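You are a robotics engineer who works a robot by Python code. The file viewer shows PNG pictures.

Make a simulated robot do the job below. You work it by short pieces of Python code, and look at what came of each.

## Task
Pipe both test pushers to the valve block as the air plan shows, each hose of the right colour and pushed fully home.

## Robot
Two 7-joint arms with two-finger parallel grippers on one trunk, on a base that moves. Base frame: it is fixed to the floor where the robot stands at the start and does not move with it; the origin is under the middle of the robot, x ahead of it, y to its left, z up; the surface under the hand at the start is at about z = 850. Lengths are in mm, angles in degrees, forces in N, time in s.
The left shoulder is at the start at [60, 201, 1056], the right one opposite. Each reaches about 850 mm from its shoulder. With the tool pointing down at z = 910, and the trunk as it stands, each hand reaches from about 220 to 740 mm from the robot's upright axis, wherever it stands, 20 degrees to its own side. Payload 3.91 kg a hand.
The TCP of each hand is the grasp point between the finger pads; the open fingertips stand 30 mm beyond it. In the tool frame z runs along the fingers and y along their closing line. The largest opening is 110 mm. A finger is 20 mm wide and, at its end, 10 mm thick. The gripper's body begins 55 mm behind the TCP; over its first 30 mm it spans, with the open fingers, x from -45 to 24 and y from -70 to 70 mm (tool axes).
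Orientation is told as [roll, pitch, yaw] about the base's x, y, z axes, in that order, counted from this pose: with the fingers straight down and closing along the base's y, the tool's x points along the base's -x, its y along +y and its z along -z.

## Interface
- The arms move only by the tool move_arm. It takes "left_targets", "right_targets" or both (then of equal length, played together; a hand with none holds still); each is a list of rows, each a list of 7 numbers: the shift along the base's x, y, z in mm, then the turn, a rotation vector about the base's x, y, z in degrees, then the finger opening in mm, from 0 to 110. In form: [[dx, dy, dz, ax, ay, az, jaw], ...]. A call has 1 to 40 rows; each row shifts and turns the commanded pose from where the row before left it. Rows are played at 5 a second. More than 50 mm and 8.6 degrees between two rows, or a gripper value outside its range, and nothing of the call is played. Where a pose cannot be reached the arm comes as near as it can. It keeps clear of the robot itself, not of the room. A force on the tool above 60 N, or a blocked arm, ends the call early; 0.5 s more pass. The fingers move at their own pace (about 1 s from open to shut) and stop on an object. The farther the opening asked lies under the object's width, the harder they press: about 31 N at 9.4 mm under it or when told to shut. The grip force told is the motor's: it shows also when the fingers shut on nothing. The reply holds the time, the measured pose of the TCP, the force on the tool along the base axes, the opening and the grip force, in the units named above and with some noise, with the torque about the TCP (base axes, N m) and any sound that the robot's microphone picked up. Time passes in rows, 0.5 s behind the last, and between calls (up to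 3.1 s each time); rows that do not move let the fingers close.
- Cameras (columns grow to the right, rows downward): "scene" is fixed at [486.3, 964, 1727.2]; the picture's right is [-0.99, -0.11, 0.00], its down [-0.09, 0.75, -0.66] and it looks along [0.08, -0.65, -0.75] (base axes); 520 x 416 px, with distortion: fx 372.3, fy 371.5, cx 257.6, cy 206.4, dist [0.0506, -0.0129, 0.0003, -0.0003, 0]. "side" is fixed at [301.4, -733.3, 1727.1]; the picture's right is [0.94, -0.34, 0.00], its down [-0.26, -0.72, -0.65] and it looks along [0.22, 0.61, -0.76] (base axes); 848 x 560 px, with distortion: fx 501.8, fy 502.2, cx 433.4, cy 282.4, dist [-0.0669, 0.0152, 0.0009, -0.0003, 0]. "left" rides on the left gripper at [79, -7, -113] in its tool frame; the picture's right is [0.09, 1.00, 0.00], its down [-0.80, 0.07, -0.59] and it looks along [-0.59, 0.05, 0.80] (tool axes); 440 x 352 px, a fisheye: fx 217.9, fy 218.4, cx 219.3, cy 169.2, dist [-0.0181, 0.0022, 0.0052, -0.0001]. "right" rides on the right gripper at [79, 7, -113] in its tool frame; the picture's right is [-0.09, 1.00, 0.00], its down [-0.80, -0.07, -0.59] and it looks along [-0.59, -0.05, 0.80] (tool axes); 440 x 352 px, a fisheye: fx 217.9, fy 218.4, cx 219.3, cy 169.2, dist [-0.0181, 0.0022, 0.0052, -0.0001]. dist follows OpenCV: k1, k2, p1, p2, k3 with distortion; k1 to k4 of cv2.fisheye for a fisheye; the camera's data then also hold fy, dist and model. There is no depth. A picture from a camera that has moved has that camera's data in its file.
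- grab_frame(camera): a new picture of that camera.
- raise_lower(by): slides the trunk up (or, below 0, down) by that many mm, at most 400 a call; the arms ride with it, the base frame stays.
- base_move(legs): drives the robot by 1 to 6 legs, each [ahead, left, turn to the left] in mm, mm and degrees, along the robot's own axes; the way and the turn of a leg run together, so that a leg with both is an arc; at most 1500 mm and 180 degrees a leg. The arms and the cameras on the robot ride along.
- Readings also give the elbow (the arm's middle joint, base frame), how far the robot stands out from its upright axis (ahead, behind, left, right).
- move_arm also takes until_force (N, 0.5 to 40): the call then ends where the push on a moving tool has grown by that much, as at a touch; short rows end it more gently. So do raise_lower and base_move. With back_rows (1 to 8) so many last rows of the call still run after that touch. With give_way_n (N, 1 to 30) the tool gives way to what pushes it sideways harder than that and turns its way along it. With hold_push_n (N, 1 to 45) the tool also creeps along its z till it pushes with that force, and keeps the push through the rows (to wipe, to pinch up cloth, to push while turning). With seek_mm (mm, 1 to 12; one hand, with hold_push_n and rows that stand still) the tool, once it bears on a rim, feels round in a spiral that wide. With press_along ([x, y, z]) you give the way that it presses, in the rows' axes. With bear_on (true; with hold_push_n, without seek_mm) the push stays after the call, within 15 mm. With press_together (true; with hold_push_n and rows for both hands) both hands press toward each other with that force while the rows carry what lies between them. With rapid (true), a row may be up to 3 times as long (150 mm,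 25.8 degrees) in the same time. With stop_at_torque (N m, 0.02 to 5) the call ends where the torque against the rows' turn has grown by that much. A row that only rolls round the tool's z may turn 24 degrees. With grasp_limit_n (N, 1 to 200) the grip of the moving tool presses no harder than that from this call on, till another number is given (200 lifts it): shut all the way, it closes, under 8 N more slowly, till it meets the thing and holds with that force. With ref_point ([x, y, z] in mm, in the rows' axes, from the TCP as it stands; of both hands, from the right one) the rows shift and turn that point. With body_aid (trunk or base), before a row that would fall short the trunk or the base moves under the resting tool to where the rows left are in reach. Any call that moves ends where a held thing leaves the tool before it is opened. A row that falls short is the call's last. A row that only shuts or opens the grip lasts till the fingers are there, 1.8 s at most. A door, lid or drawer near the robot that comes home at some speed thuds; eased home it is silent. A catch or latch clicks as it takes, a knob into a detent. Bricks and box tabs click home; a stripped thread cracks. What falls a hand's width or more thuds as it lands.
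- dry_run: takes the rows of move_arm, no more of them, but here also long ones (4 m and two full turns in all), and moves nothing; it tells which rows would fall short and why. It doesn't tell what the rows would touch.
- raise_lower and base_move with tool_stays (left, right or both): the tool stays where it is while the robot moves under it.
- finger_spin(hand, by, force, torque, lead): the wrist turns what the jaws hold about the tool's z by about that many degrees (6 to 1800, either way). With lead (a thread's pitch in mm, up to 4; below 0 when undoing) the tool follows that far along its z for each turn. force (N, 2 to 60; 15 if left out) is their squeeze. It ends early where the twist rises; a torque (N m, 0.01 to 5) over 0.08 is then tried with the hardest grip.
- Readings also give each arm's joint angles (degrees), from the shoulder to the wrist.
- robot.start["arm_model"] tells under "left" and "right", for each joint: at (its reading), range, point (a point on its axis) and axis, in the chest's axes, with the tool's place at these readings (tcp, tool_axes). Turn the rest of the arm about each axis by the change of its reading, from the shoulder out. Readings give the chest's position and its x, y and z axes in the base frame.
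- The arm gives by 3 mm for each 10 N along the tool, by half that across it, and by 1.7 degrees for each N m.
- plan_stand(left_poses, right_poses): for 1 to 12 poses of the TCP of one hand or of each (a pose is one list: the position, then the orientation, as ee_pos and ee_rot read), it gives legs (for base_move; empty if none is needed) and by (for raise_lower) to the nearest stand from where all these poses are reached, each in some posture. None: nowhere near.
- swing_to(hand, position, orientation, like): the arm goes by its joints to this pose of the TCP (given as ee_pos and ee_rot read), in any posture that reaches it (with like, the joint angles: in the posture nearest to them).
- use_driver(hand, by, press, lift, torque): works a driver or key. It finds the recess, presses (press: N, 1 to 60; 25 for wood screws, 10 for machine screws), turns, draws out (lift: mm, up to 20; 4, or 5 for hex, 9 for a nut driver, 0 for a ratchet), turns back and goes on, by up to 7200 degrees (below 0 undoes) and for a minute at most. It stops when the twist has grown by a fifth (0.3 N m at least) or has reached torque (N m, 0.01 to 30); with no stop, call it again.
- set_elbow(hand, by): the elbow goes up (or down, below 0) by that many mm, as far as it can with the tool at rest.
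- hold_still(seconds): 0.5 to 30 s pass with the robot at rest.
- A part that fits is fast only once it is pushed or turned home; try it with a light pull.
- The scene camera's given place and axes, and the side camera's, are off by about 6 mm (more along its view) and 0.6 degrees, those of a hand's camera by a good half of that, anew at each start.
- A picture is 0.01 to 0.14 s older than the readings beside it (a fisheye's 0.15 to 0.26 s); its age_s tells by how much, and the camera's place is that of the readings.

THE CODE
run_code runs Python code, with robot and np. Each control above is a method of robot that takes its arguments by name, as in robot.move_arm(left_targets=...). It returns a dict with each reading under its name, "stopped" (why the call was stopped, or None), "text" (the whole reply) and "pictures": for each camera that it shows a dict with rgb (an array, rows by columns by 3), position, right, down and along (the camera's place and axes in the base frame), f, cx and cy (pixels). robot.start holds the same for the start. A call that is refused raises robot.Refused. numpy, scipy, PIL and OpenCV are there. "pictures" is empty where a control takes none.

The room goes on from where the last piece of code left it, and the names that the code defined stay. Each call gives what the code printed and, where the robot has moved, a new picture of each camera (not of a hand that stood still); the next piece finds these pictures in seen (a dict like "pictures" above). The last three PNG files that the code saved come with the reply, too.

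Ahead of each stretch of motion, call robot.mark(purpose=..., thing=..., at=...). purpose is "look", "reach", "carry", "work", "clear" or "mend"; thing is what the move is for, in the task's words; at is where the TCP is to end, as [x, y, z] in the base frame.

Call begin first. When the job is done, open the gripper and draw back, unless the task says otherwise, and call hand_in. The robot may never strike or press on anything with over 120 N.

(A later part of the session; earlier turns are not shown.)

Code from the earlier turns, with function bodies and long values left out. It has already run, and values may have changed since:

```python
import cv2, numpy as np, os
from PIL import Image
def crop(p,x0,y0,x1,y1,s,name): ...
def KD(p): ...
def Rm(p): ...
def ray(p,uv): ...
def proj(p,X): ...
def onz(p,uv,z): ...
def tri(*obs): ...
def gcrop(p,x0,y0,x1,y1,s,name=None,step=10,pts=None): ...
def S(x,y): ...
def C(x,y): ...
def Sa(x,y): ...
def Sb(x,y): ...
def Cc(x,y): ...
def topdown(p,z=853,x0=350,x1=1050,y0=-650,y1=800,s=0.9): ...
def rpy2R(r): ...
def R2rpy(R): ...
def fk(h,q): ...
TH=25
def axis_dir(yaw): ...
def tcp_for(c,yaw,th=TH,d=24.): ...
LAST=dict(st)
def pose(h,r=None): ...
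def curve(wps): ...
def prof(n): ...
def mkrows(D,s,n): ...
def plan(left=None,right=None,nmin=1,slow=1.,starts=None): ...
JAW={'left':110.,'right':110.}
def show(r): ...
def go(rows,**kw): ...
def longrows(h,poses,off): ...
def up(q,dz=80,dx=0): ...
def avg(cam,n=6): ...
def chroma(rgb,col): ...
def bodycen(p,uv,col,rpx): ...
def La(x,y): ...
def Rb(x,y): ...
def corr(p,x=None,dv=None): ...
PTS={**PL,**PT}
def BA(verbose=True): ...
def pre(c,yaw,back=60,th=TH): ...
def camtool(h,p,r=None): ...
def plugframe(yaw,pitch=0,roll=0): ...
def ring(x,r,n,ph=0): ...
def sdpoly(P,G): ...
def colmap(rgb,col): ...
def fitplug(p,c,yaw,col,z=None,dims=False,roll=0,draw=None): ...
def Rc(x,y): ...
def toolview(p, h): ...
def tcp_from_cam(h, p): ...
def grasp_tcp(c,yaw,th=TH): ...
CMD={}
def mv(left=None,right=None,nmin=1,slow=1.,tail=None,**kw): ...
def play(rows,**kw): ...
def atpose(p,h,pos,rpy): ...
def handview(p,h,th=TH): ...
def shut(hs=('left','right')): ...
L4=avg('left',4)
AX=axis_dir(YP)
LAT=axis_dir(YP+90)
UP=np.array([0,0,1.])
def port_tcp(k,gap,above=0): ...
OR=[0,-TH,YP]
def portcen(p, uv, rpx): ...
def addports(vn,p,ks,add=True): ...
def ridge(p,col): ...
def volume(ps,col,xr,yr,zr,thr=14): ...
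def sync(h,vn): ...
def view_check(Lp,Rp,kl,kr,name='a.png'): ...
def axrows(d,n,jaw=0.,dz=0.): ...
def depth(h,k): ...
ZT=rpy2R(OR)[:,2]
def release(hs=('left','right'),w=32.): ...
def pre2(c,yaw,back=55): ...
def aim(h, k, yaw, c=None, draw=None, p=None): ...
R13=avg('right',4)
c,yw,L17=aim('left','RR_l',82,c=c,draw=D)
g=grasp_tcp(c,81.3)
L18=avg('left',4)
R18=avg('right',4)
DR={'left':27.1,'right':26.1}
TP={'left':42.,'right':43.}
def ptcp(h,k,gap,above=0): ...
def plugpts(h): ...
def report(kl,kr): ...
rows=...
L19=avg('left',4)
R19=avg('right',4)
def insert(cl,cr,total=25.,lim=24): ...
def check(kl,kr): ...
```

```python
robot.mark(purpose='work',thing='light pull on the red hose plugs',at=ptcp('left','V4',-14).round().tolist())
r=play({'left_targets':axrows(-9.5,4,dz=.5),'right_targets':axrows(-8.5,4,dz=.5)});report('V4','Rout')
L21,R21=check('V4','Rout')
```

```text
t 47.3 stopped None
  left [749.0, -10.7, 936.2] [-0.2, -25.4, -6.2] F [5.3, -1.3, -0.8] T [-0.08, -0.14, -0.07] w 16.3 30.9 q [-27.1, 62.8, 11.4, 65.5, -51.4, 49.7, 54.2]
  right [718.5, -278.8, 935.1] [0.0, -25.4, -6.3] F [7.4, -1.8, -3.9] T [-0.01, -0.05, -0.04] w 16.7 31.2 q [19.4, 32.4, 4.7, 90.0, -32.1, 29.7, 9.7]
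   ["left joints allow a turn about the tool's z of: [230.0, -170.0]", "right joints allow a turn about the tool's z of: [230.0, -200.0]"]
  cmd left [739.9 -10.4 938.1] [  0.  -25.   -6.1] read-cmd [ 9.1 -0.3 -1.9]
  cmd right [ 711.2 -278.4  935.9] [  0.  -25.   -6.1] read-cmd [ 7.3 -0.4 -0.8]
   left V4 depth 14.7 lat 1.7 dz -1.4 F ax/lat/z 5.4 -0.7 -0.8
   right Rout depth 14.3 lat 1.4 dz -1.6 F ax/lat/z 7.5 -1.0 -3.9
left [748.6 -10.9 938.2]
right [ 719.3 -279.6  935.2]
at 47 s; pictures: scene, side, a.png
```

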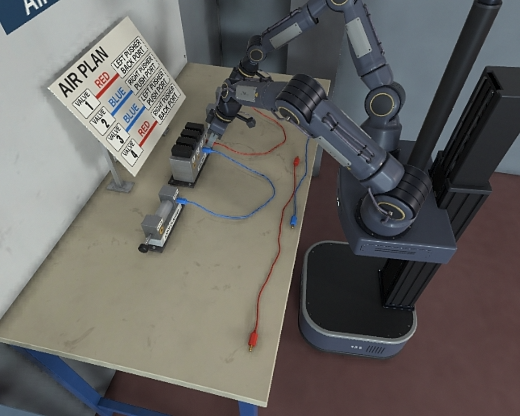

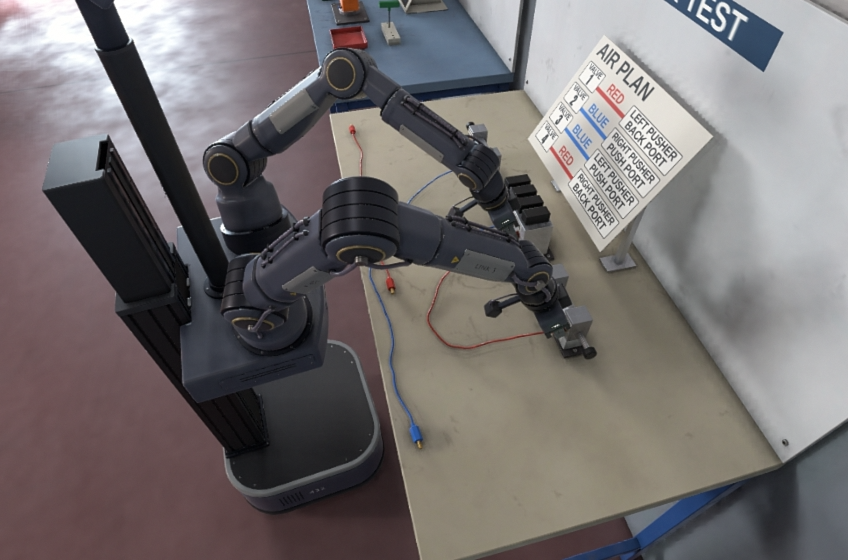

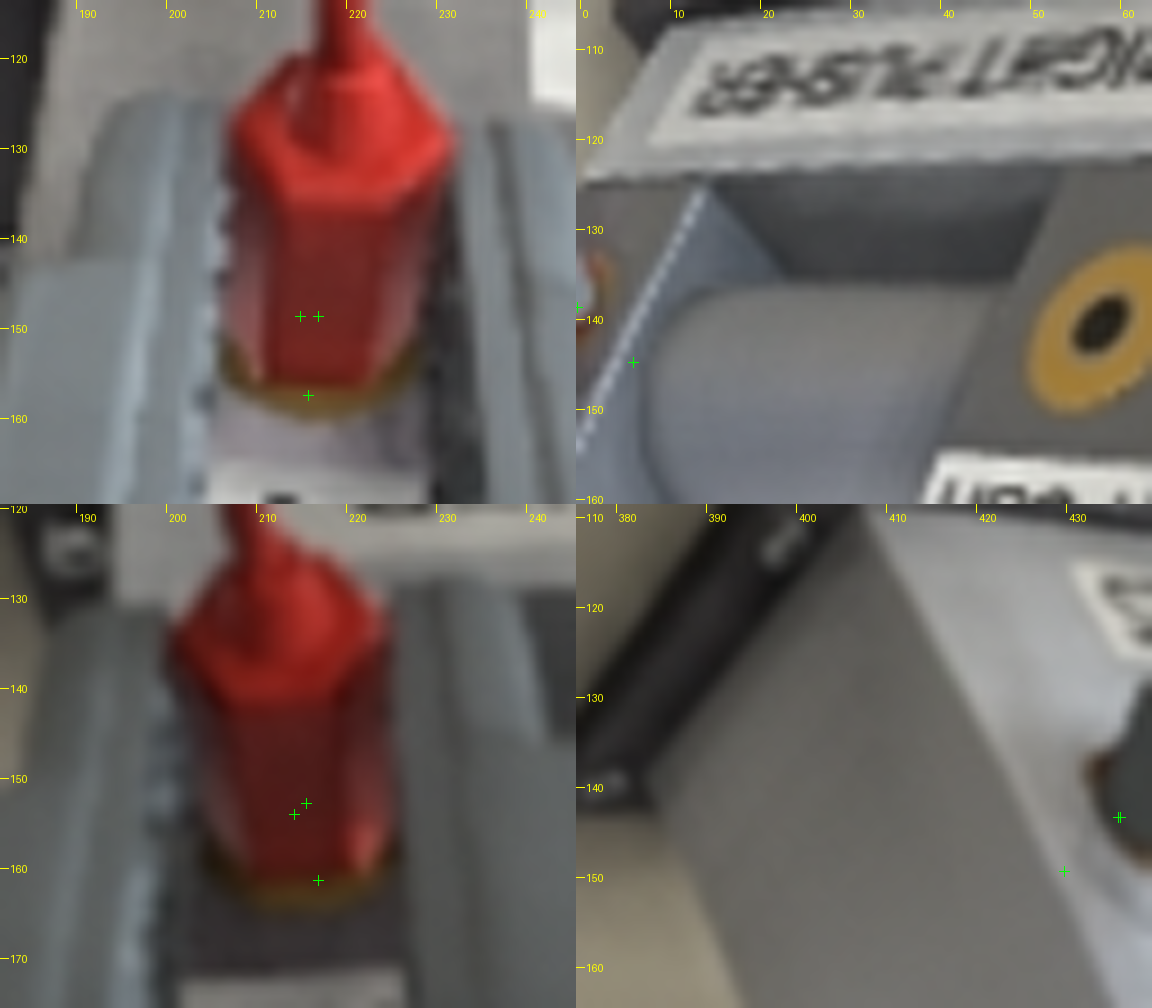

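```python
robot.mark(purpose='clear',thing='red hose plugs',at=(CMD['left'][0]-ZT*45).round().tolist())
r=release(w=28.)
for h in CMD: CMD[h]=(CMD[h][0]-AX*3,CMD[h][1])
pl=pre2(PTS['RL_l'],84.5,50);pr=pre2(PTS['RL_r'],-96.5,50)
rows=plan(left=[(CMD['left'][0]-ZT*40-AX*4,OR,28),(CMD['left'][0]+[-70,70,62],[0,-TH,6],34),(pl,[0,-TH,84.5],40)],
          right=[(CMD['right'][0]-ZT*40-AX*4,OR,28),(CMD['right'][0]+[-70,30,58],[0,-TH,-20],34),(pr,[0,-TH,-96.5],40)],starts=CMD)
print(len(rows['left_targets']),robot.dry_run(**rows)['text'],pl,pr)
robot.mark(purpose='reach',thing='red hose for valve 1 and left pusher (both plugs)',at=pl.round().tolist())
r=play(rows)
D=[];cl,yl,L22=aim('left','RL_l',84.5,draw=D);cr,yr,R22=aim('right','RL_r',-96.5,draw=D);Image.fromarray(np.hstack(D)).save('a.png')
```

```text
t 48.9 stopped None
  left [749.0, -11.0, 936.2] [-0.1, -25.4, -6.2] F [-0.1, 0.0, -0.7] T [0.01, -0.01, 0.03] w 28.8 0.0 q [-27.1, 63.3, 11.5, 64.7, -51.2, 50.0, 53.7]
  right [718.4, -279.1, 934.8] [0.0, -25.4, -6.3] F [0.2, 0.0, 0.9] T [-0.02, 0.02, 0.01] w 28.7 0.0 q [19.6, 32.9, 4.9, 89.4, -32.0, 29.9, 9.4]
   ["left joints allow a turn about the tool's z of: [230.0, -170.0]", "right joints allow a turn about the tool's z of: [230.0, -200.0]"]
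  cmd left [748.8 -10.8 937.2] [  0.  -25.   -6.1] read-cmd [ 0.2 -0.2 -1. ]
  cmd right [ 718.9 -279.2  935.1] [  0.  -25.   -6.1] read-cmd [-0.5  0.1 -0.3]
17 every row is in reach [528.54624453 588.04901702 928.31684719] [468.0690148   21.6148344  928.32502657]
t 53.4 stopped None
  left [528.6, 588.6, 930.1] [0.1, -24.8, 84.1] F [0.6, -0.3, -0.8] T [0.02, 0.01, -0.05] w 39.4 0.1 q [6.8, 21.7, -27.3, 107.2, -48.6, 36.3, 89.6]
  right [470.7, 21.7, 931.4] [0.2, -25.4, -96.6] F [0.2, -0.3, 0.3] T [0.03, 0.0, 0.01] w 39.7 0.1 q [-40.2, 39.5, -1.1, 113.2, -34.0, 65.8, 161.3]
   ["left joints allow a turn about the tool's z of: [270.0, -170.0]", "right joints allow a turn about the tool's z of: [90.0, -360.0]"]
  cmd left [528.5 588.  928.3] [ -0.  -25.   84.5] read-cmd [0.1 0.6 1.8]
  cmd right [468.1  21.6 928.3] [  0.  -25.  -96.5] read-cmd [2.6 0.1 3.1]
left RL_l tcp [528.7 588.2 930.2] [  0.1 -24.8  84.2] plug [531.3 622.9 857.7] 84.2 [ 8.6 26.1  1.5] 0.062 free dims [ 8.6 25.7  1.3]
right RL_r tcp [469.5  21.6 931.2] [  0.2 -25.3 -96.6] plug [463.5 -14.1 857.7] -95.3 [ 9.1 26.4  0.7] 0.049 free dims [ 9.1 26.9  0. ]
at 53 s; pictures: scene, right, left, side, a.png
```

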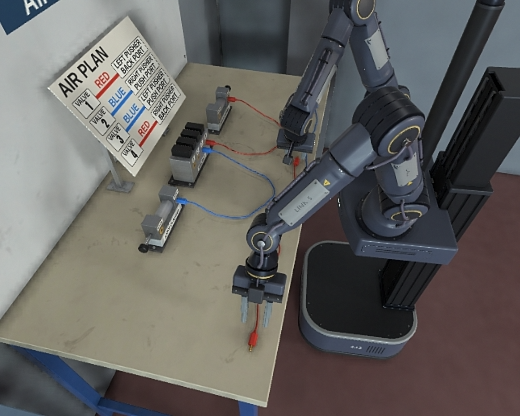

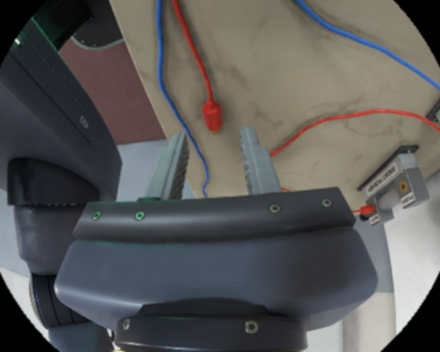

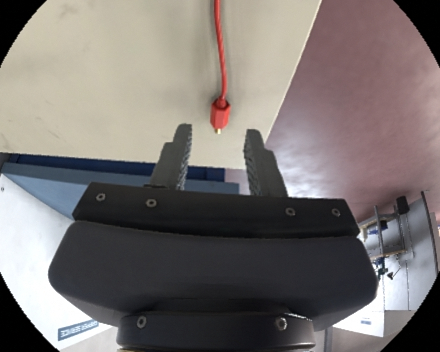

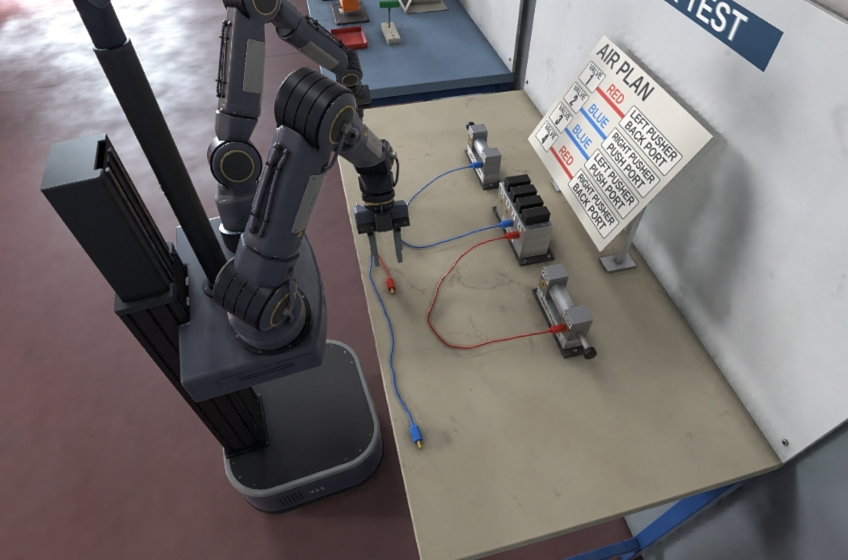

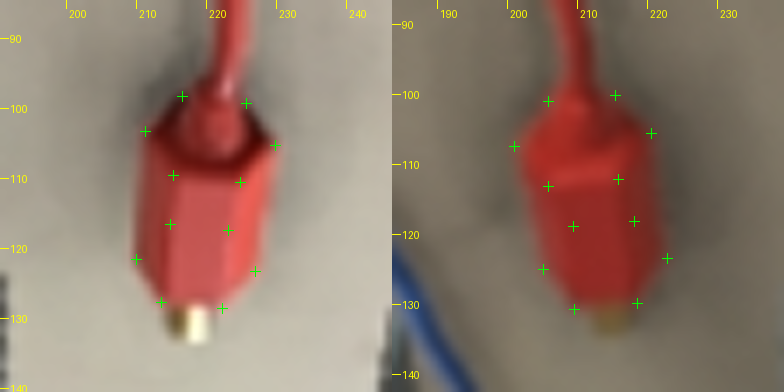

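```python
gl=grasp_tcp(cl,yl);gr=grasp_tcp(cr,-95.6)
rows=plan(left=[(gl,[0,-TH,yl],32)],right=[(gr,[0,-TH,-95.6],32)],nmin=5,starts=CMD)
for k in rows: rows[k].append([0,0,0,0,0,0,0.])
print(robot.dry_run(**rows)['text'])
robot.mark(purpose='reach',thing='red hose for valve 1 and left pusher (both plugs)',at=gl.round().tolist())
r=play(rows)
L23=avg('left',4);R23=avg('right',4)
for h,p in(('left',L23),('right',R23)): print(h,tcp_from_cam(h,corr(p)))
Image.fromarray(np.hstack([np.array(gcrop(p,190,110,245,175,6)) for p in(L18,L23,R13,R23)])).save('a.png')
```

```text
every row is in reach
t 55.5 stopped None
  left [528.5, 610.2, 882.0] [0.1, -25.1, 84.2] F [-0.8, 0.2, 0.2] T [0.01, -0.01, 0.02] w 16.7 31.2 q [11.1, 29.3, -29.1, 105.6, -49.8, 27.8, 91.1]
  right [463.4, -2.0, 881.7] [0.3, -25.3, -95.7] F [-0.3, 0.2, 0.0] T [0.01, -0.01, 0.02] w 16.6 30.6 q [-40.3, 44.1, -6.4, 118.4, -37.5, 54.9, 162.9]
   ["left joints allow a turn about the tool's z of: [280.0, -180.0]", "right joints allow a turn about the tool's z of: [90.0, -360.0]"]
  cmd left [529.9 609.8 882.6] [ -0.  -25.   84.2] read-cmd [-1.4  0.4 -0.6]
  cmd right [464.8  -1.  882.6] [ -0.  -25.  -95.6] read-cmd [-1.4 -1.  -0.9]
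left (array([528.65162452, 610.11613435, 883.30392   ]), array([  0.10744801, -24.96052062,  84.16617943]))
right (array([462.73394854,  -2.46770047, 882.83822862]), array([  0.29934882, -25.18985257, -95.70477208]))
at 56 s; pictures: scene, right, left, side, a.png
```

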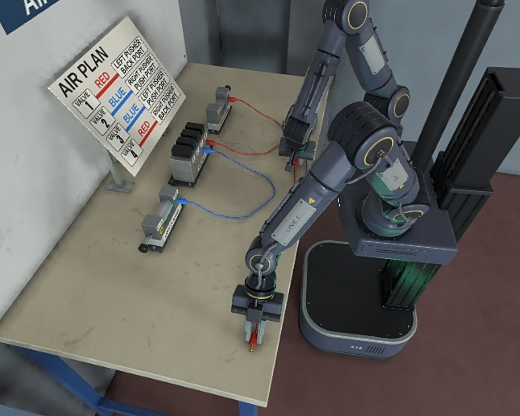

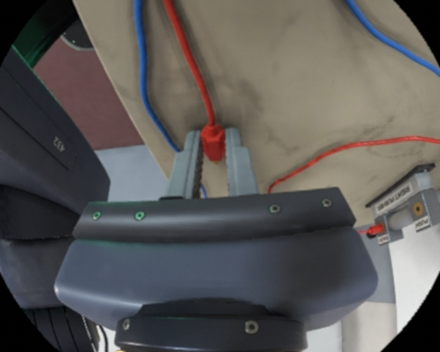

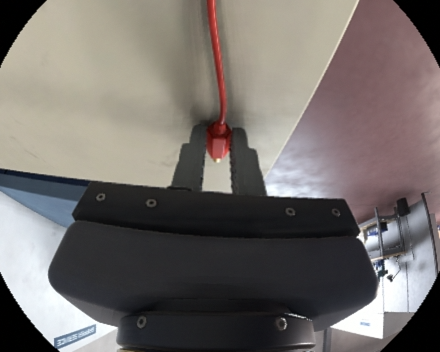

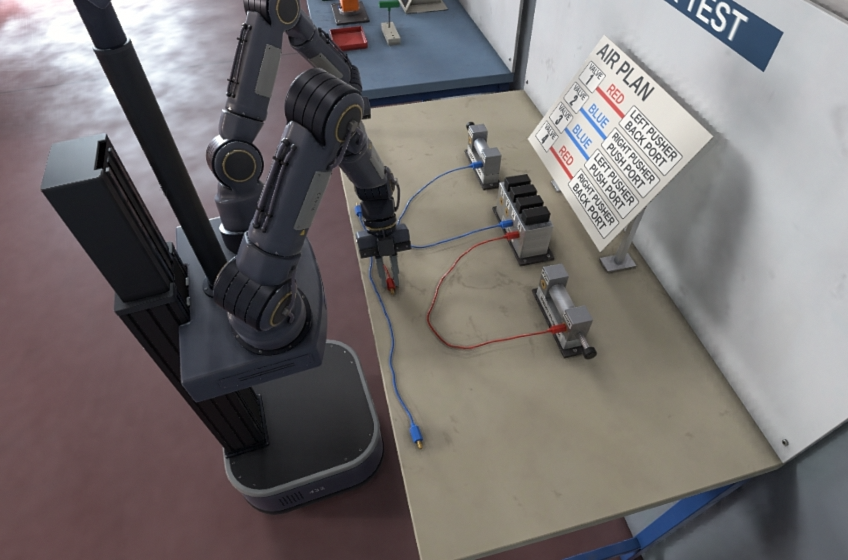

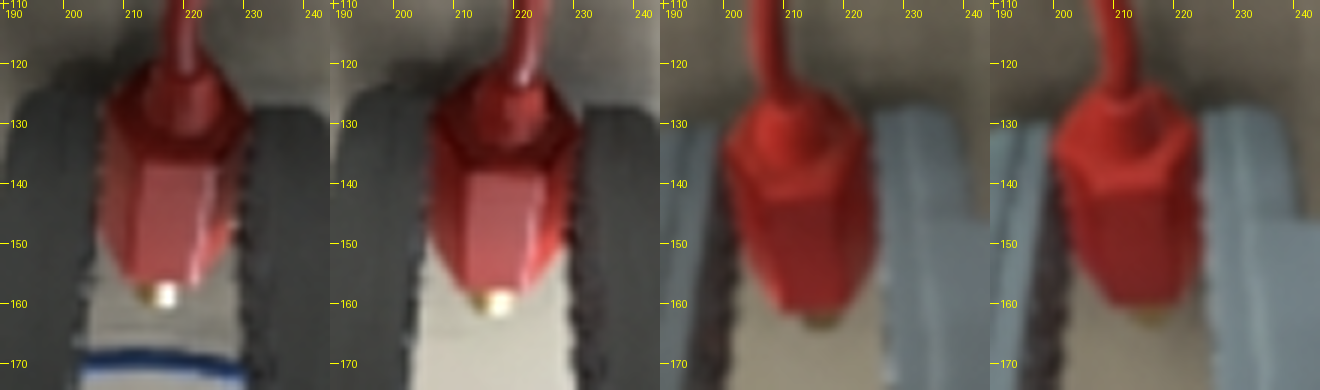

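```python
DR={'left':26.4,'right':26.6};TP={'left':42.,'right':42.3}
for h,p in(('left',L23),('right',R23)): CMD[h]=((pose(h)[0]+CMD[h][0]+tcp_from_cam(h,corr(p))[0])/3,CMD[h][1])
JAW.update(left=0.,right=0.)
rows=plan(left=[(CMD['left'][0]+[22,-4,55],[0,-TH,81],0),(np.array([670,545,990.]),[0,-TH,55],0),(ptcp('left','Lout',34,22)+[0,18,0],[0,-TH,3],0),(ptcp('left','Lout',5),OR,0)],
          right=[(CMD['right'][0]+[22,3,55],[0,-TH,-92],0),(np.array([620,45,990.]),[0,-TH,-66],0),(ptcp('right','V1',34,22)+[0,-8,0],[0,-TH,-15],0),(ptcp('right','V1',5),OR,0)],slow=1.25,starts=CMD)
A=np.cumsum(np.array(rows['left_targets'])[:,:3],0)+CMD['left'][0];B=np.cumsum(np.array(rows['right_targets'])[:,:3],0)+CMD['right'][0]
print(len(A),robot.dry_run(**rows)['text'],np.linalg.norm(CMD['left'][0]-CMD['right'][0]).round(),np.linalg.norm(A-B,axis=1).round())
robot.mark(purpose='carry',thing='red hose to valve 1 and left pusher back port',at=ptcp('left','Lout',5).round().tolist())
r=play(rows);report('Lout','V1')
L24,R24=check('Lout','V1')
```

```text
17 every row is in reach 615.0 [615. 609. 594. 571. 545. 517. 491. 465. 438. 410. 383. 357. 333. 310. 289. 276. 270.]
t 59.4 stopped None
  left [770.3, 377.1, 936.7] [-0.1, -25.0, -6.3] F [-0.2, -0.2, 0.4] T [0.01, -0.03, 0.01] w 16.7 30.5 q [15.7, 40.8, 12.8, 81.0, -36.0, 35.9, 6.6]
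  right [742.8, 109.6, 937.5] [0.2, -25.1, -6.3] F [0.7, -0.7, 0.6] T [-0.02, 0.01, 0.0] w 16.6 30.8 q [-22.0, 55.7, 9.9, 76.0, -55.5, 48.8, 66.6]
   ["left joints allow a turn about the tool's z of: [190.0, -230.0]", "right joints allow a turn about the tool's z of: [170.0, -240.0]"]
  cmd left [770.6 378.  936.9] [ -0.  -25.   -6.1] read-cmd [-0.3 -0.9 -0.2]
  cmd right [741.8 109.3 937.1] [ -0.  -25.   -6.1] read-cmd [1.  0.3 0.4]
   left Lout depth -5.2 lat -0.9 dz -0.2 F ax/lat/z -0.2 -0.2 0.4
   right V1 depth -4.0 lat 0.4 dz 0.4 F ax/lat/z 0.8 -0.6 0.6
left [770.2 376.7 936.7]
right [741.1 109.2 937.7]
at 59 s; pictures: scene, right, left, side, a.png
```

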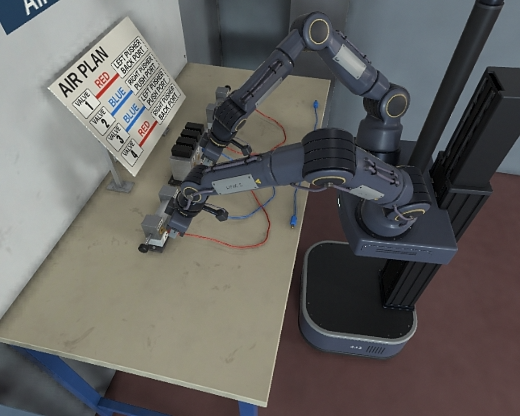

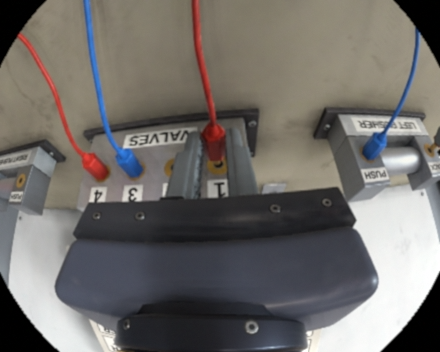

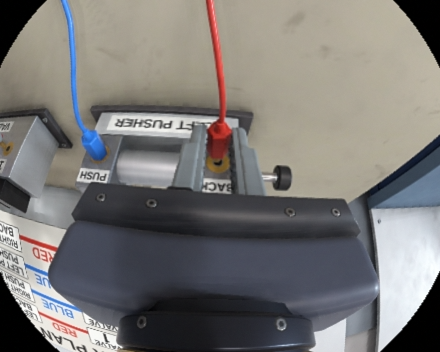

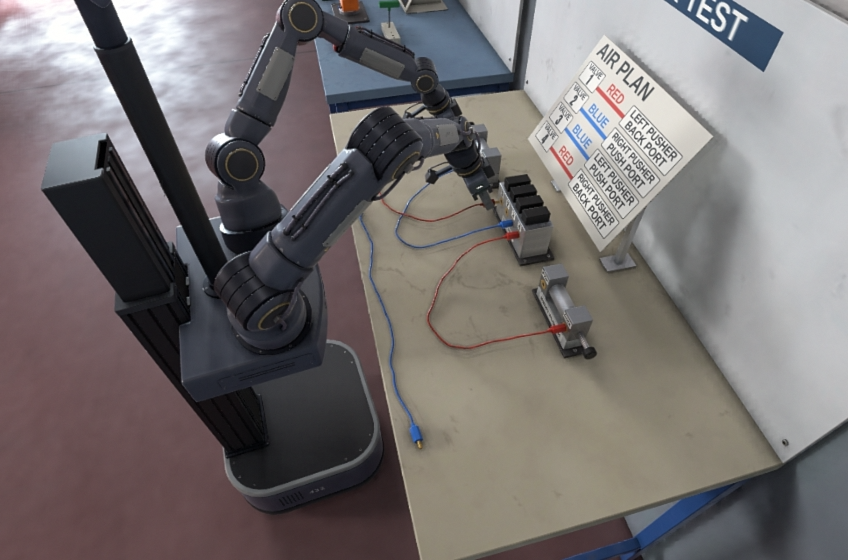

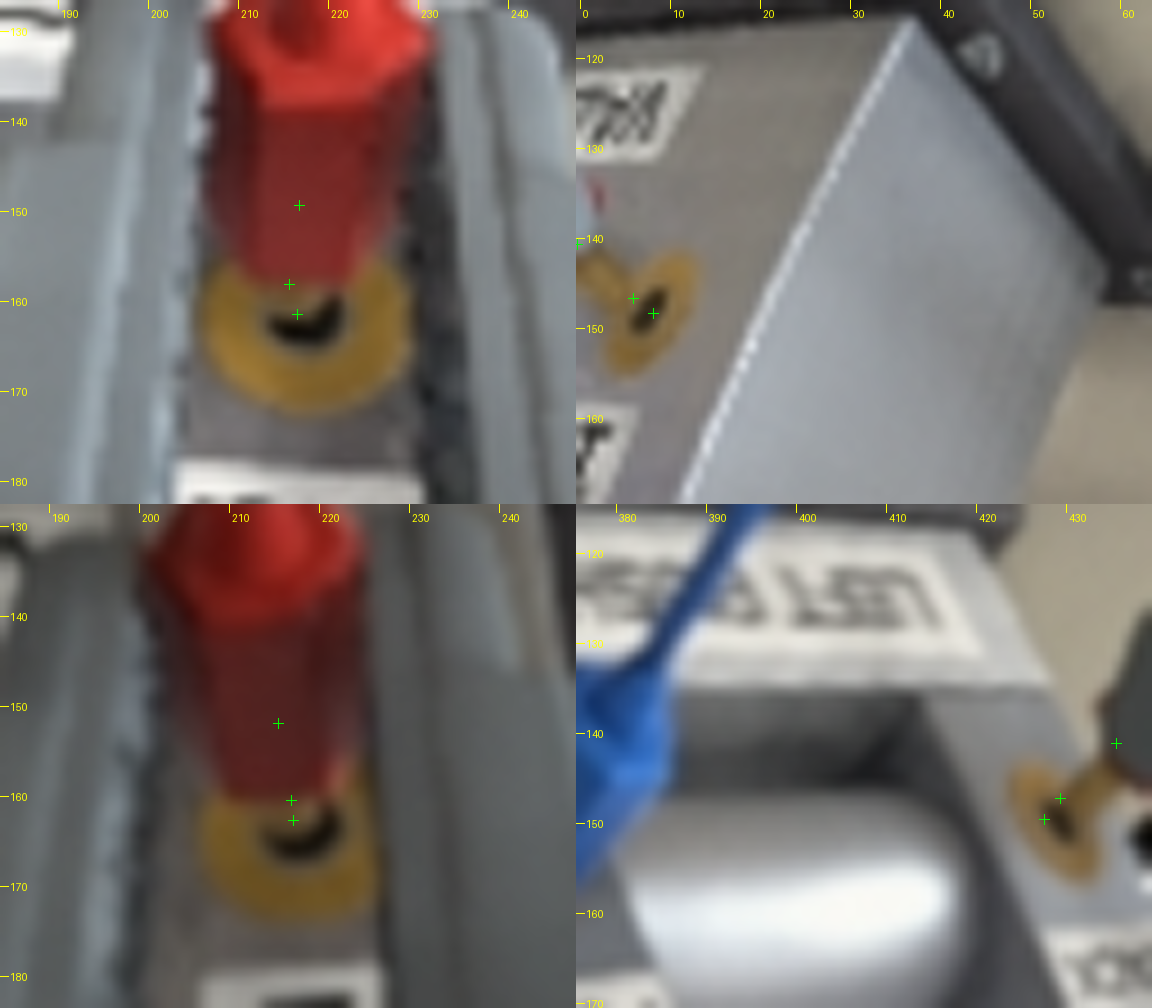

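```python
robot.mark(purpose='work',thing='red hose plugs into valve 1 and left pusher back port',at=ptcp('left','Lout',-14).round().tolist())
r=insert((1.3,0.3),(0.6,0.5),total=25.5);report('Lout','V1')
L25,R25=check('Lout','V1')
```

```text
t 61.4 stopped None
  left [789.7, 375.7, 936.8] [-0.2, -24.3, -6.0] F [-15.8, 2.4, 2.1] T [0.0, 0.21, -0.04] w 16.4 31.3 q [15.0, 44.7, 13.3, 73.8, -35.0, 40.0, 4.8]
  right [761.8, 108.4, 937.7] [0.0, -24.2, -6.3] F [-13.5, 0.2, 0.0] T [-0.04, 0.27, -0.02] w 16.6 31.4 q [-20.5, 58.8, 10.8, 69.4, -53.5, 51.3, 61.7]
   ["left joints allow a turn about the tool's z of: [190.0, -220.0]", "right joints allow a turn about the tool's z of: [170.0, -240.0]", 'heard: snap, snap']
  cmd left [795.8 375.5 936.5] [  0.  -25.   -6.1] read-cmd [-6.1  0.2  0.3]
  cmd right [767.4 107.3 937.6] [  0.  -25.   -6.1] read-cmd [-5.6  1.1  0.1]
   left Lout depth 14.3 lat -0.2 dz -0.1 F ax/lat/z -16.0 0.7 2.1
   right V1 depth 15.0 lat 1.3 dz 0.6 F ax/lat/z -13.4 -1.2 0.0
left [790.2 376.7 937.4]
right [762.6 108.9 937. ]
at 61 s; pictures: scene, right, left, side, a.png
```

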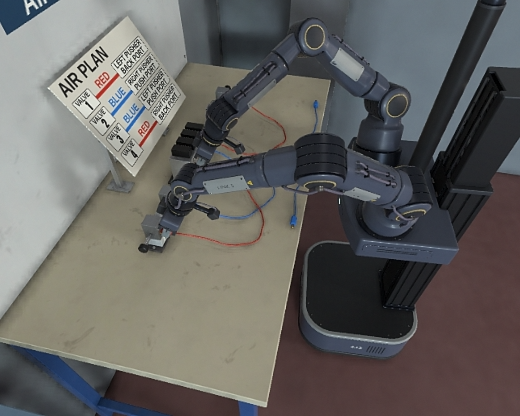

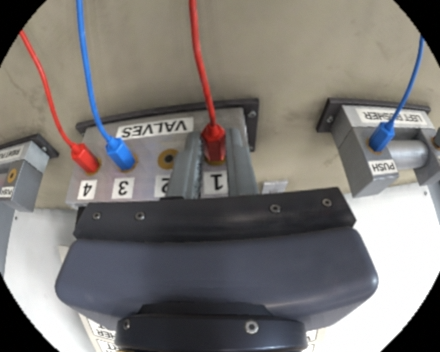

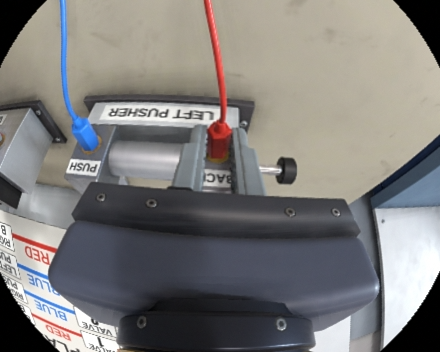

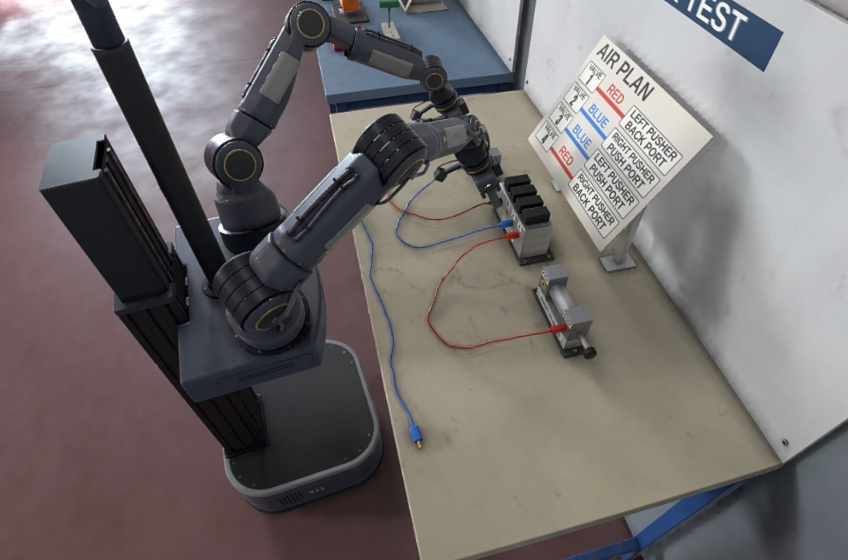

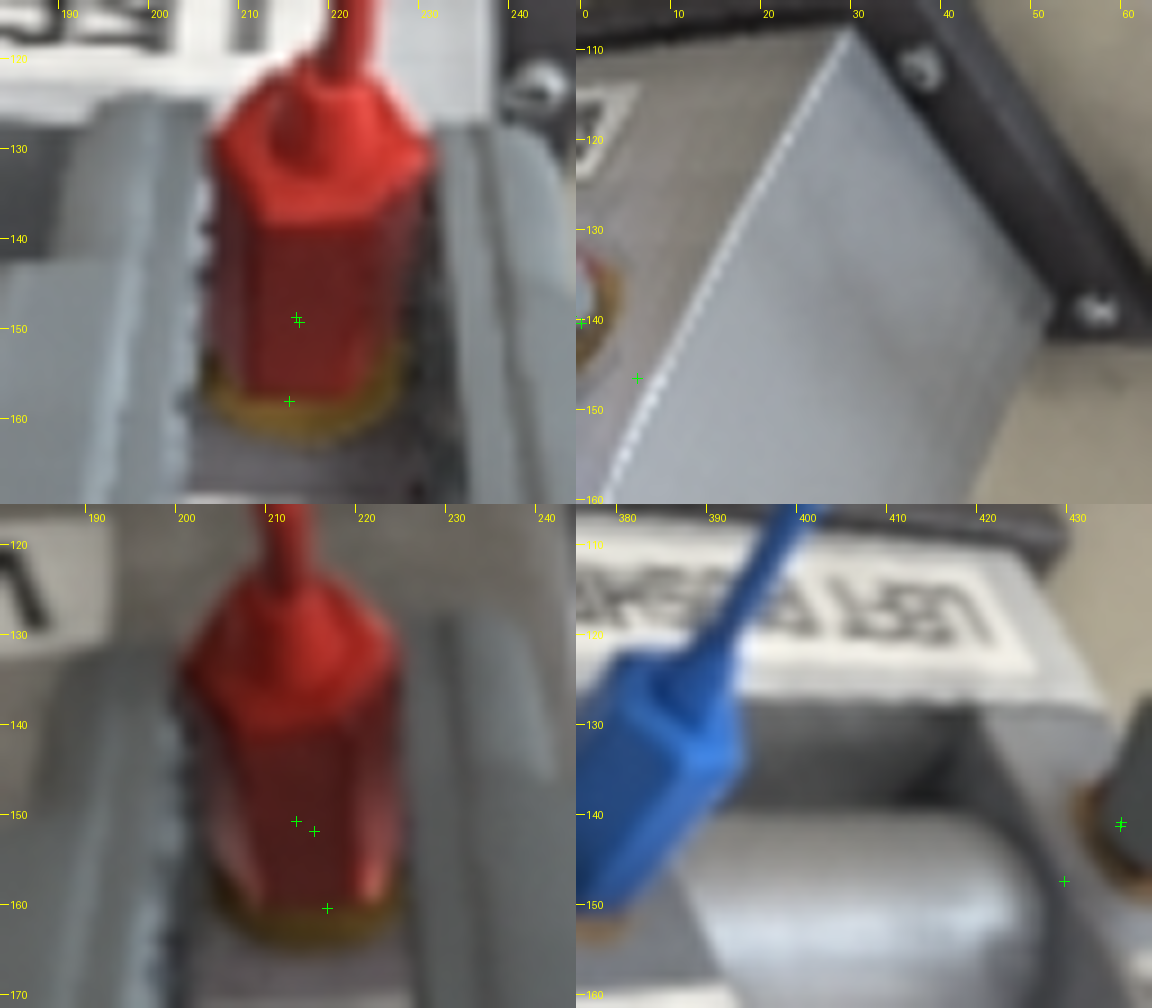

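```python
robot.mark(purpose='work',thing='light pull on the red hose plugs',at=ptcp('left','Lout',-14).round().tolist())
r=play({'left_targets':axrows(-11,4,dz=.5),'right_targets':axrows(-10.5,4,dz=.5)});report('Lout','V1')
L26,R26=check('Lout','V1')
C26=avg('scene',3);S26=avg('side',3)
for k,p in(('BR_l',C26),('BR_r',S26)):
    q=corr(p);print(k,onz(q,bodycen(p,proj(q,PTS[k]),'B',9*p['f']/np.linalg.norm(PTS[k]-q['position'])),857.7).round(1),PTS[k].round(1))
```

```text
t 62.5 stopped None
  left [788.9, 375.9, 935.0] [-0.2, -25.5, -5.9] F [8.7, -0.1, -0.6] T [0.01, -0.17, 0.0] w 16.4 31.2 q [15.2, 43.2, 12.9, 76.6, -35.5, 37.3, 5.6]
  right [761.6, 108.2, 937.2] [0.4, -25.2, -6.3] F [5.0, 1.9, -1.3] T [0.06, -0.08, 0.07] w 16.4 31.1 q [-21.1, 57.6, 10.1, 71.9, -54.5, 49.5, 63.6]
   ["left joints allow a turn about the tool's z of: [190.0, -220.0]", "right joints allow a turn about the tool's z of: [170.0, -240.0]"]
  cmd left [779.  377.4 937.6] [  0.  -25.   -6.1] read-cmd [ 9.9 -1.5 -2.6]
  cmd right [751.8 109.8 937.8] [  0.  -25.   -6.1] read-cmd [ 9.8 -1.6 -0.6]
   left Lout depth 13.4 lat -0.1 dz -1.9 F ax/lat/z 8.7 0.8 -0.6
   right V1 depth 14.9 lat 1.0 dz 0.1 F ax/lat/z 4.8 2.4 -1.3
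left [789.2 376.1 937.1]
right [761.2 107.2 936.8]
BR_l [457.7 250.3 857.7] [457.9 250.4 858.1]
BR_r [ 404.3 -367.2  857.7] [ 405.3 -368.   858.1]
at 63 s; pictures: scene, side, a.png
```

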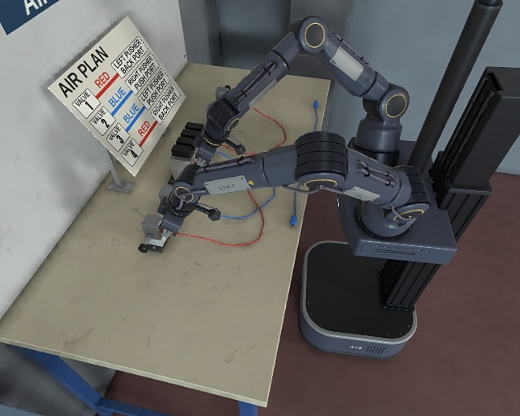

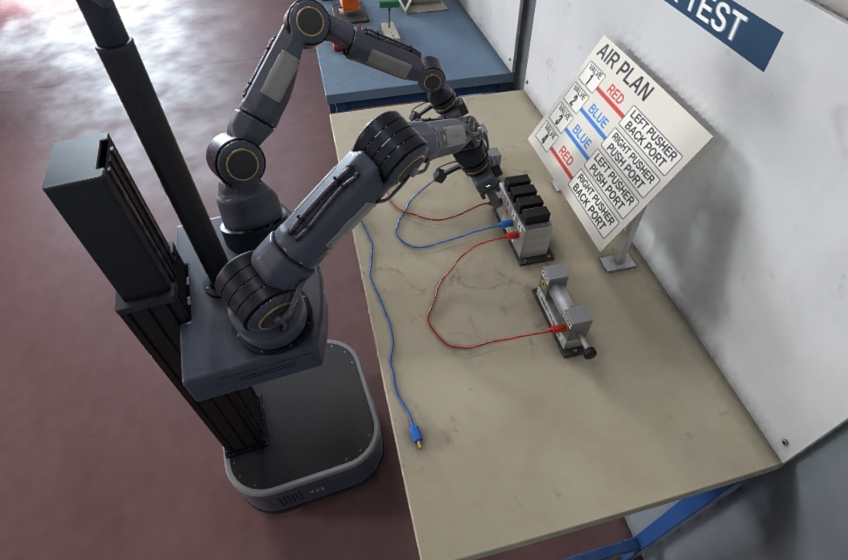

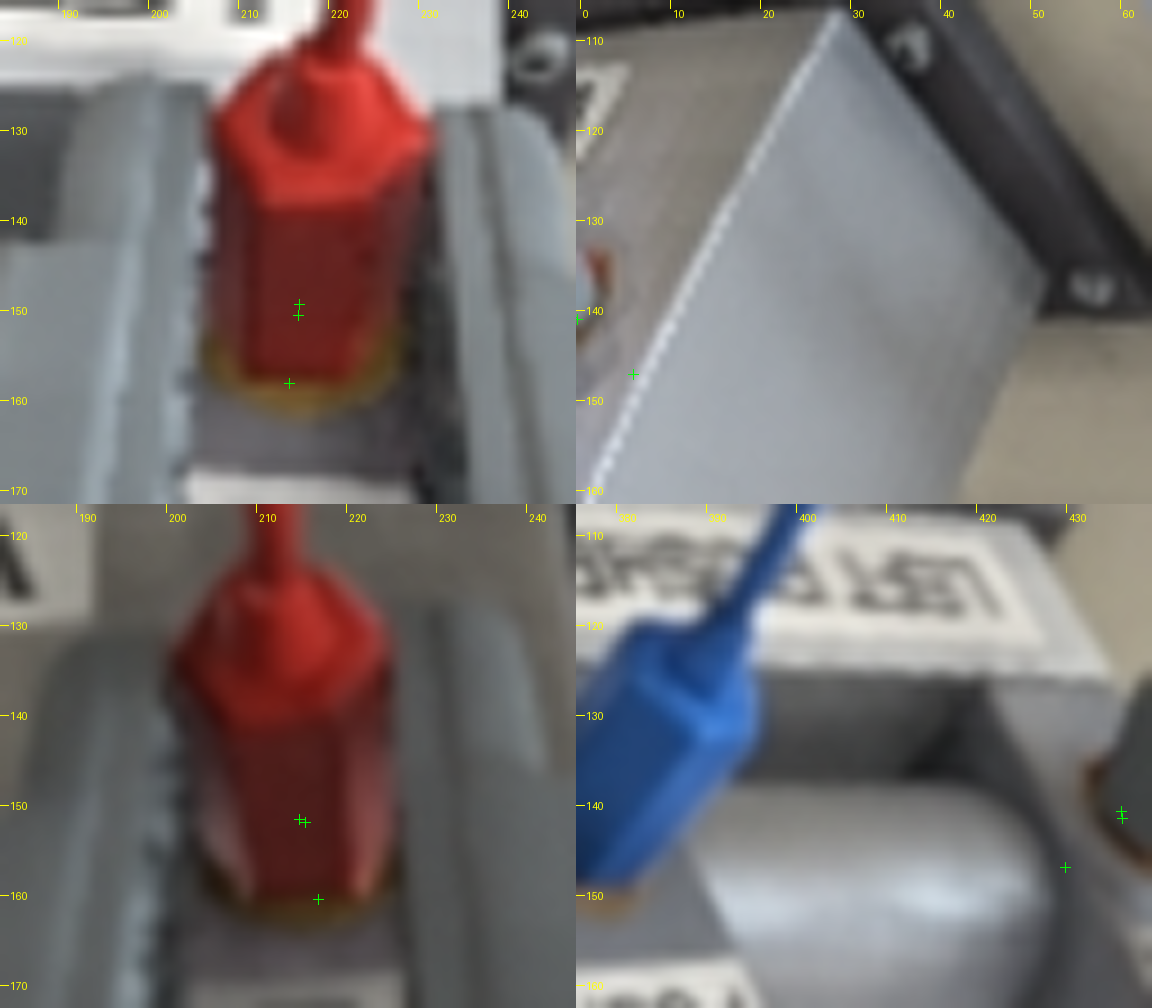

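```python
robot.mark(purpose='clear',thing='red hose plugs',at=(CMD['left'][0]-ZT*45).round().tolist())
r=release(w=28.)
for h in CMD: CMD[h]=(CMD[h][0]-AX*3+UP*1.5,CMD[h][1])
pl=pre2(PTS['BR_l'],85,50);pr=pre2(PTS['BR_r'],-97,50)
rows=plan(left=[(CMD['left'][0]-ZT*40-AX*4,OR,28),(CMD['left'][0]+[-85,-15,60],[0,-TH,8],34),(pl,[0,-TH,85],40)],
          right=[(CMD['right'][0]-ZT*40-AX*4,OR,28),(CMD['right'][0]+[-80,-50,62],[0,-TH,-14],34),(pr,[0,-TH,-97],40)],starts=CMD)
print(len(rows['left_targets']),robot.dry_run(**rows)['text'],pl,pr)
robot.mark(purpose='reach',thing='blue hose for valve 2 and right pusher (both plugs)',at=pl.round().tolist())
r=play(rows)
D=[];cl,yl,L27=aim('left','BR_l',85,draw=D);cr,yr,R27=aim('right','BR_r',-97,draw=D);Image.fromarray(np.hstack(D)).save('a.png')
```

```text
t 64.2 stopped None
  left [789.3, 376.7, 936.1] [-0.3, -25.5, -5.9] F [-1.0, -0.4, -0.8] T [0.02, -0.01, 0.0] w 28.3 0.1 q [15.2, 43.5, 13.0, 76.3, -35.3, 37.3, 5.5]
  right [761.2, 108.8, 936.5] [0.3, -25.1, -6.2] F [0.4, 0.6, -0.2] T [-0.03, 0.0, 0.0] w 28.5 0.1 q [-20.9, 57.7, 10.1, 71.5, -54.3, 49.6, 63.2]
   ["left joints allow a turn about the tool's z of: [190.0, -220.0]", "right joints allow a turn about the tool's z of: [170.0, -240.0]"]
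  cmd left [789.1 376.  936.1] [  0.  -25.   -6.1] read-cmd [0.2 0.7 0. ]
  cmd right [761.4 107.7 937. ] [  0.  -25.   -6.1] read-cmd [-0.2  1.1 -0.5]
16 every row is in reach [454.89031441 216.26743592 928.2855665 ] [ 409.51068234 -333.92220982  928.2792812 ]
t 68.7 stopped None
  left [455.3, 217.2, 927.3] [-0.2, -25.0, 84.9] F [0.1, -0.2, -0.1] T [-0.03, 0.0, -0.01] w 39.7 0.0 q [-37.9, 31.7, -3.7, 125.6, -43.1, 58.1, 153.7]
  right [408.7, -334.8, 926.8] [0.1, -25.2, -97.1] F [0.8, -0.5, -0.3] T [0.03, 0.01, -0.01] w 39.7 0.1 q [0.1, 7.4, -27.7, 132.2, -65.5, 42.0, 122.0]
   ["left joints allow a turn about the tool's z of: [350.0, -110.0]", "right joints allow a turn about the tool's z of: [50.0, -290.0]"]
  cmd left [454.9 216.3 928.3] [  0. -25.  85.] read-cmd [ 0.4  0.9 -1. ]
  cmd right [ 409.5 -333.9  928.3] [ -0. -25. -97.] read-cmd [-0.8 -0.9 -1.5]
left BR_l tcp [455.3 216.8 927.8] [ -0.3 -25.   84.9] plug [458.4 252.7 857.7] 86.0 [ 8.8 26.1  1.8] 0.047 free dims [ 8.9 25.5  2.2]
right BR_r tcp [ 409.  -335.4  926.8] [  0.  -25.2 -97.1] plug [ 404.  -368.4  857.7] -91.3 [ 9.1 26.4 -3.5] 0.04 free dims [ 9.  26.7 -3.9]
at 69 s; pictures: scene, right, left, side, a.png
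```

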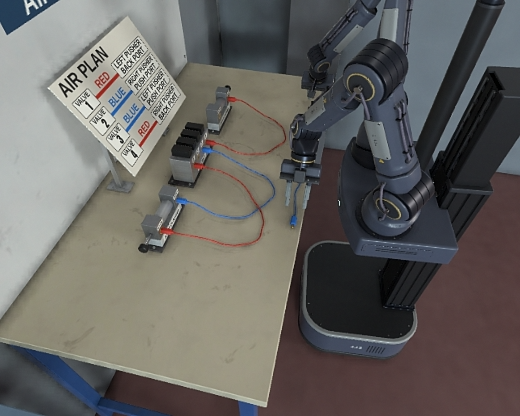

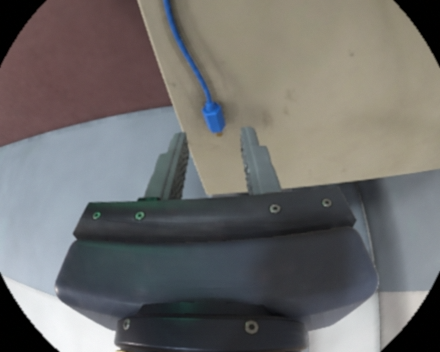

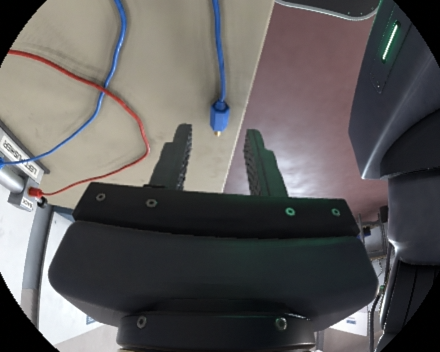

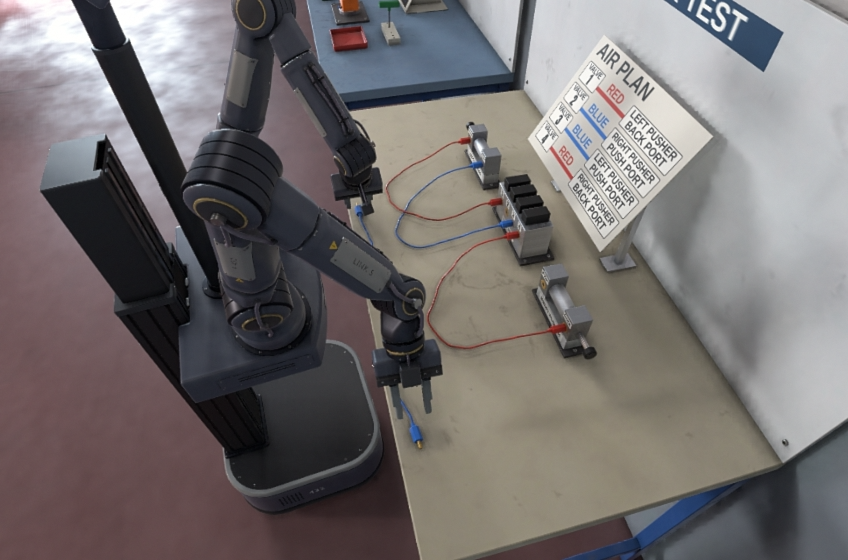

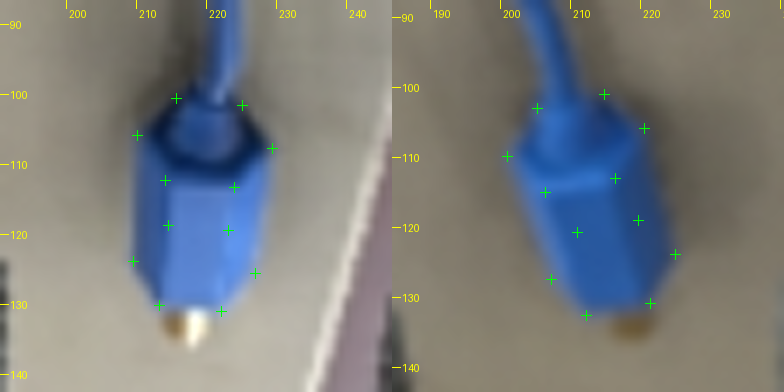

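```python
gl=grasp_tcp(cl-axis_dir(86)*.6,86);gr=grasp_tcp(cr,-91.5)
rows=plan(left=[(gl,[0,-TH,86],32)],right=[(gr,[0,-TH,-91.5],32)],nmin=5,starts=CMD)
for k in rows: rows[k].append([0,0,0,0,0,0,0.])
print(robot.dry_run(**rows)['text'])
robot.mark(purpose='reach',thing='blue hose for valve 2 and right pusher (both plugs)',at=gl.round().tolist())
r=play(rows)
L28=avg('left',4);R28=avg('right',4)
for h,p in(('left',L28),('right',R28)): print(h,tcp_from_cam(h,corr(p)))
Image.fromarray(np.hstack([np.array(gcrop(p,190,110,245,175,6)) for p in(L23,L28,R23,R28)])).save('a.png')
```

```text
every row is in reach
t 70.8 stopped None
  left [456.7, 239.1, 881.1] [0.2, -25.3, 85.8] F [0.7, 0.4, -1.1] T [-0.05, 0.0, 0.0] w 16.6 31.1 q [-35.4, 38.3, -8.1, 128.0, -49.3, 48.9, 158.2]
  right [404.7, -355.1, 883.6] [-0.2, -24.8, -91.3] F [-0.2, -0.2, -0.5] T [-0.03, -0.02, 0.01] w 16.7 31.1 q [5.7, 15.8, -32.2, 133.3, -79.9, 28.1, 128.4]
   ["left joints allow a turn about the tool's z of: [350.0, -110.0]", "right joints allow a turn about the tool's z of: [40.0, -300.0]"]
  cmd left [457.4 238.9 882.6] [  0. -25.  86.] read-cmd [-0.7  0.2 -1.5]
  cmd right [ 404.4 -355.2  882.6] [ -0.  -25.  -91.5] read-cmd [0.3 0.1 1. ]
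left (array([457.77277354, 239.17542376, 882.64264713]), array([  0.21421545, -25.26090041,  85.69872138]))
right (array([ 403.9488285 , -356.13728653,  882.83326017]), array([ -0.08403267, -24.92785947, -91.48361905]))
at 71 s; pictures: scene, right, left, side, a.png
```

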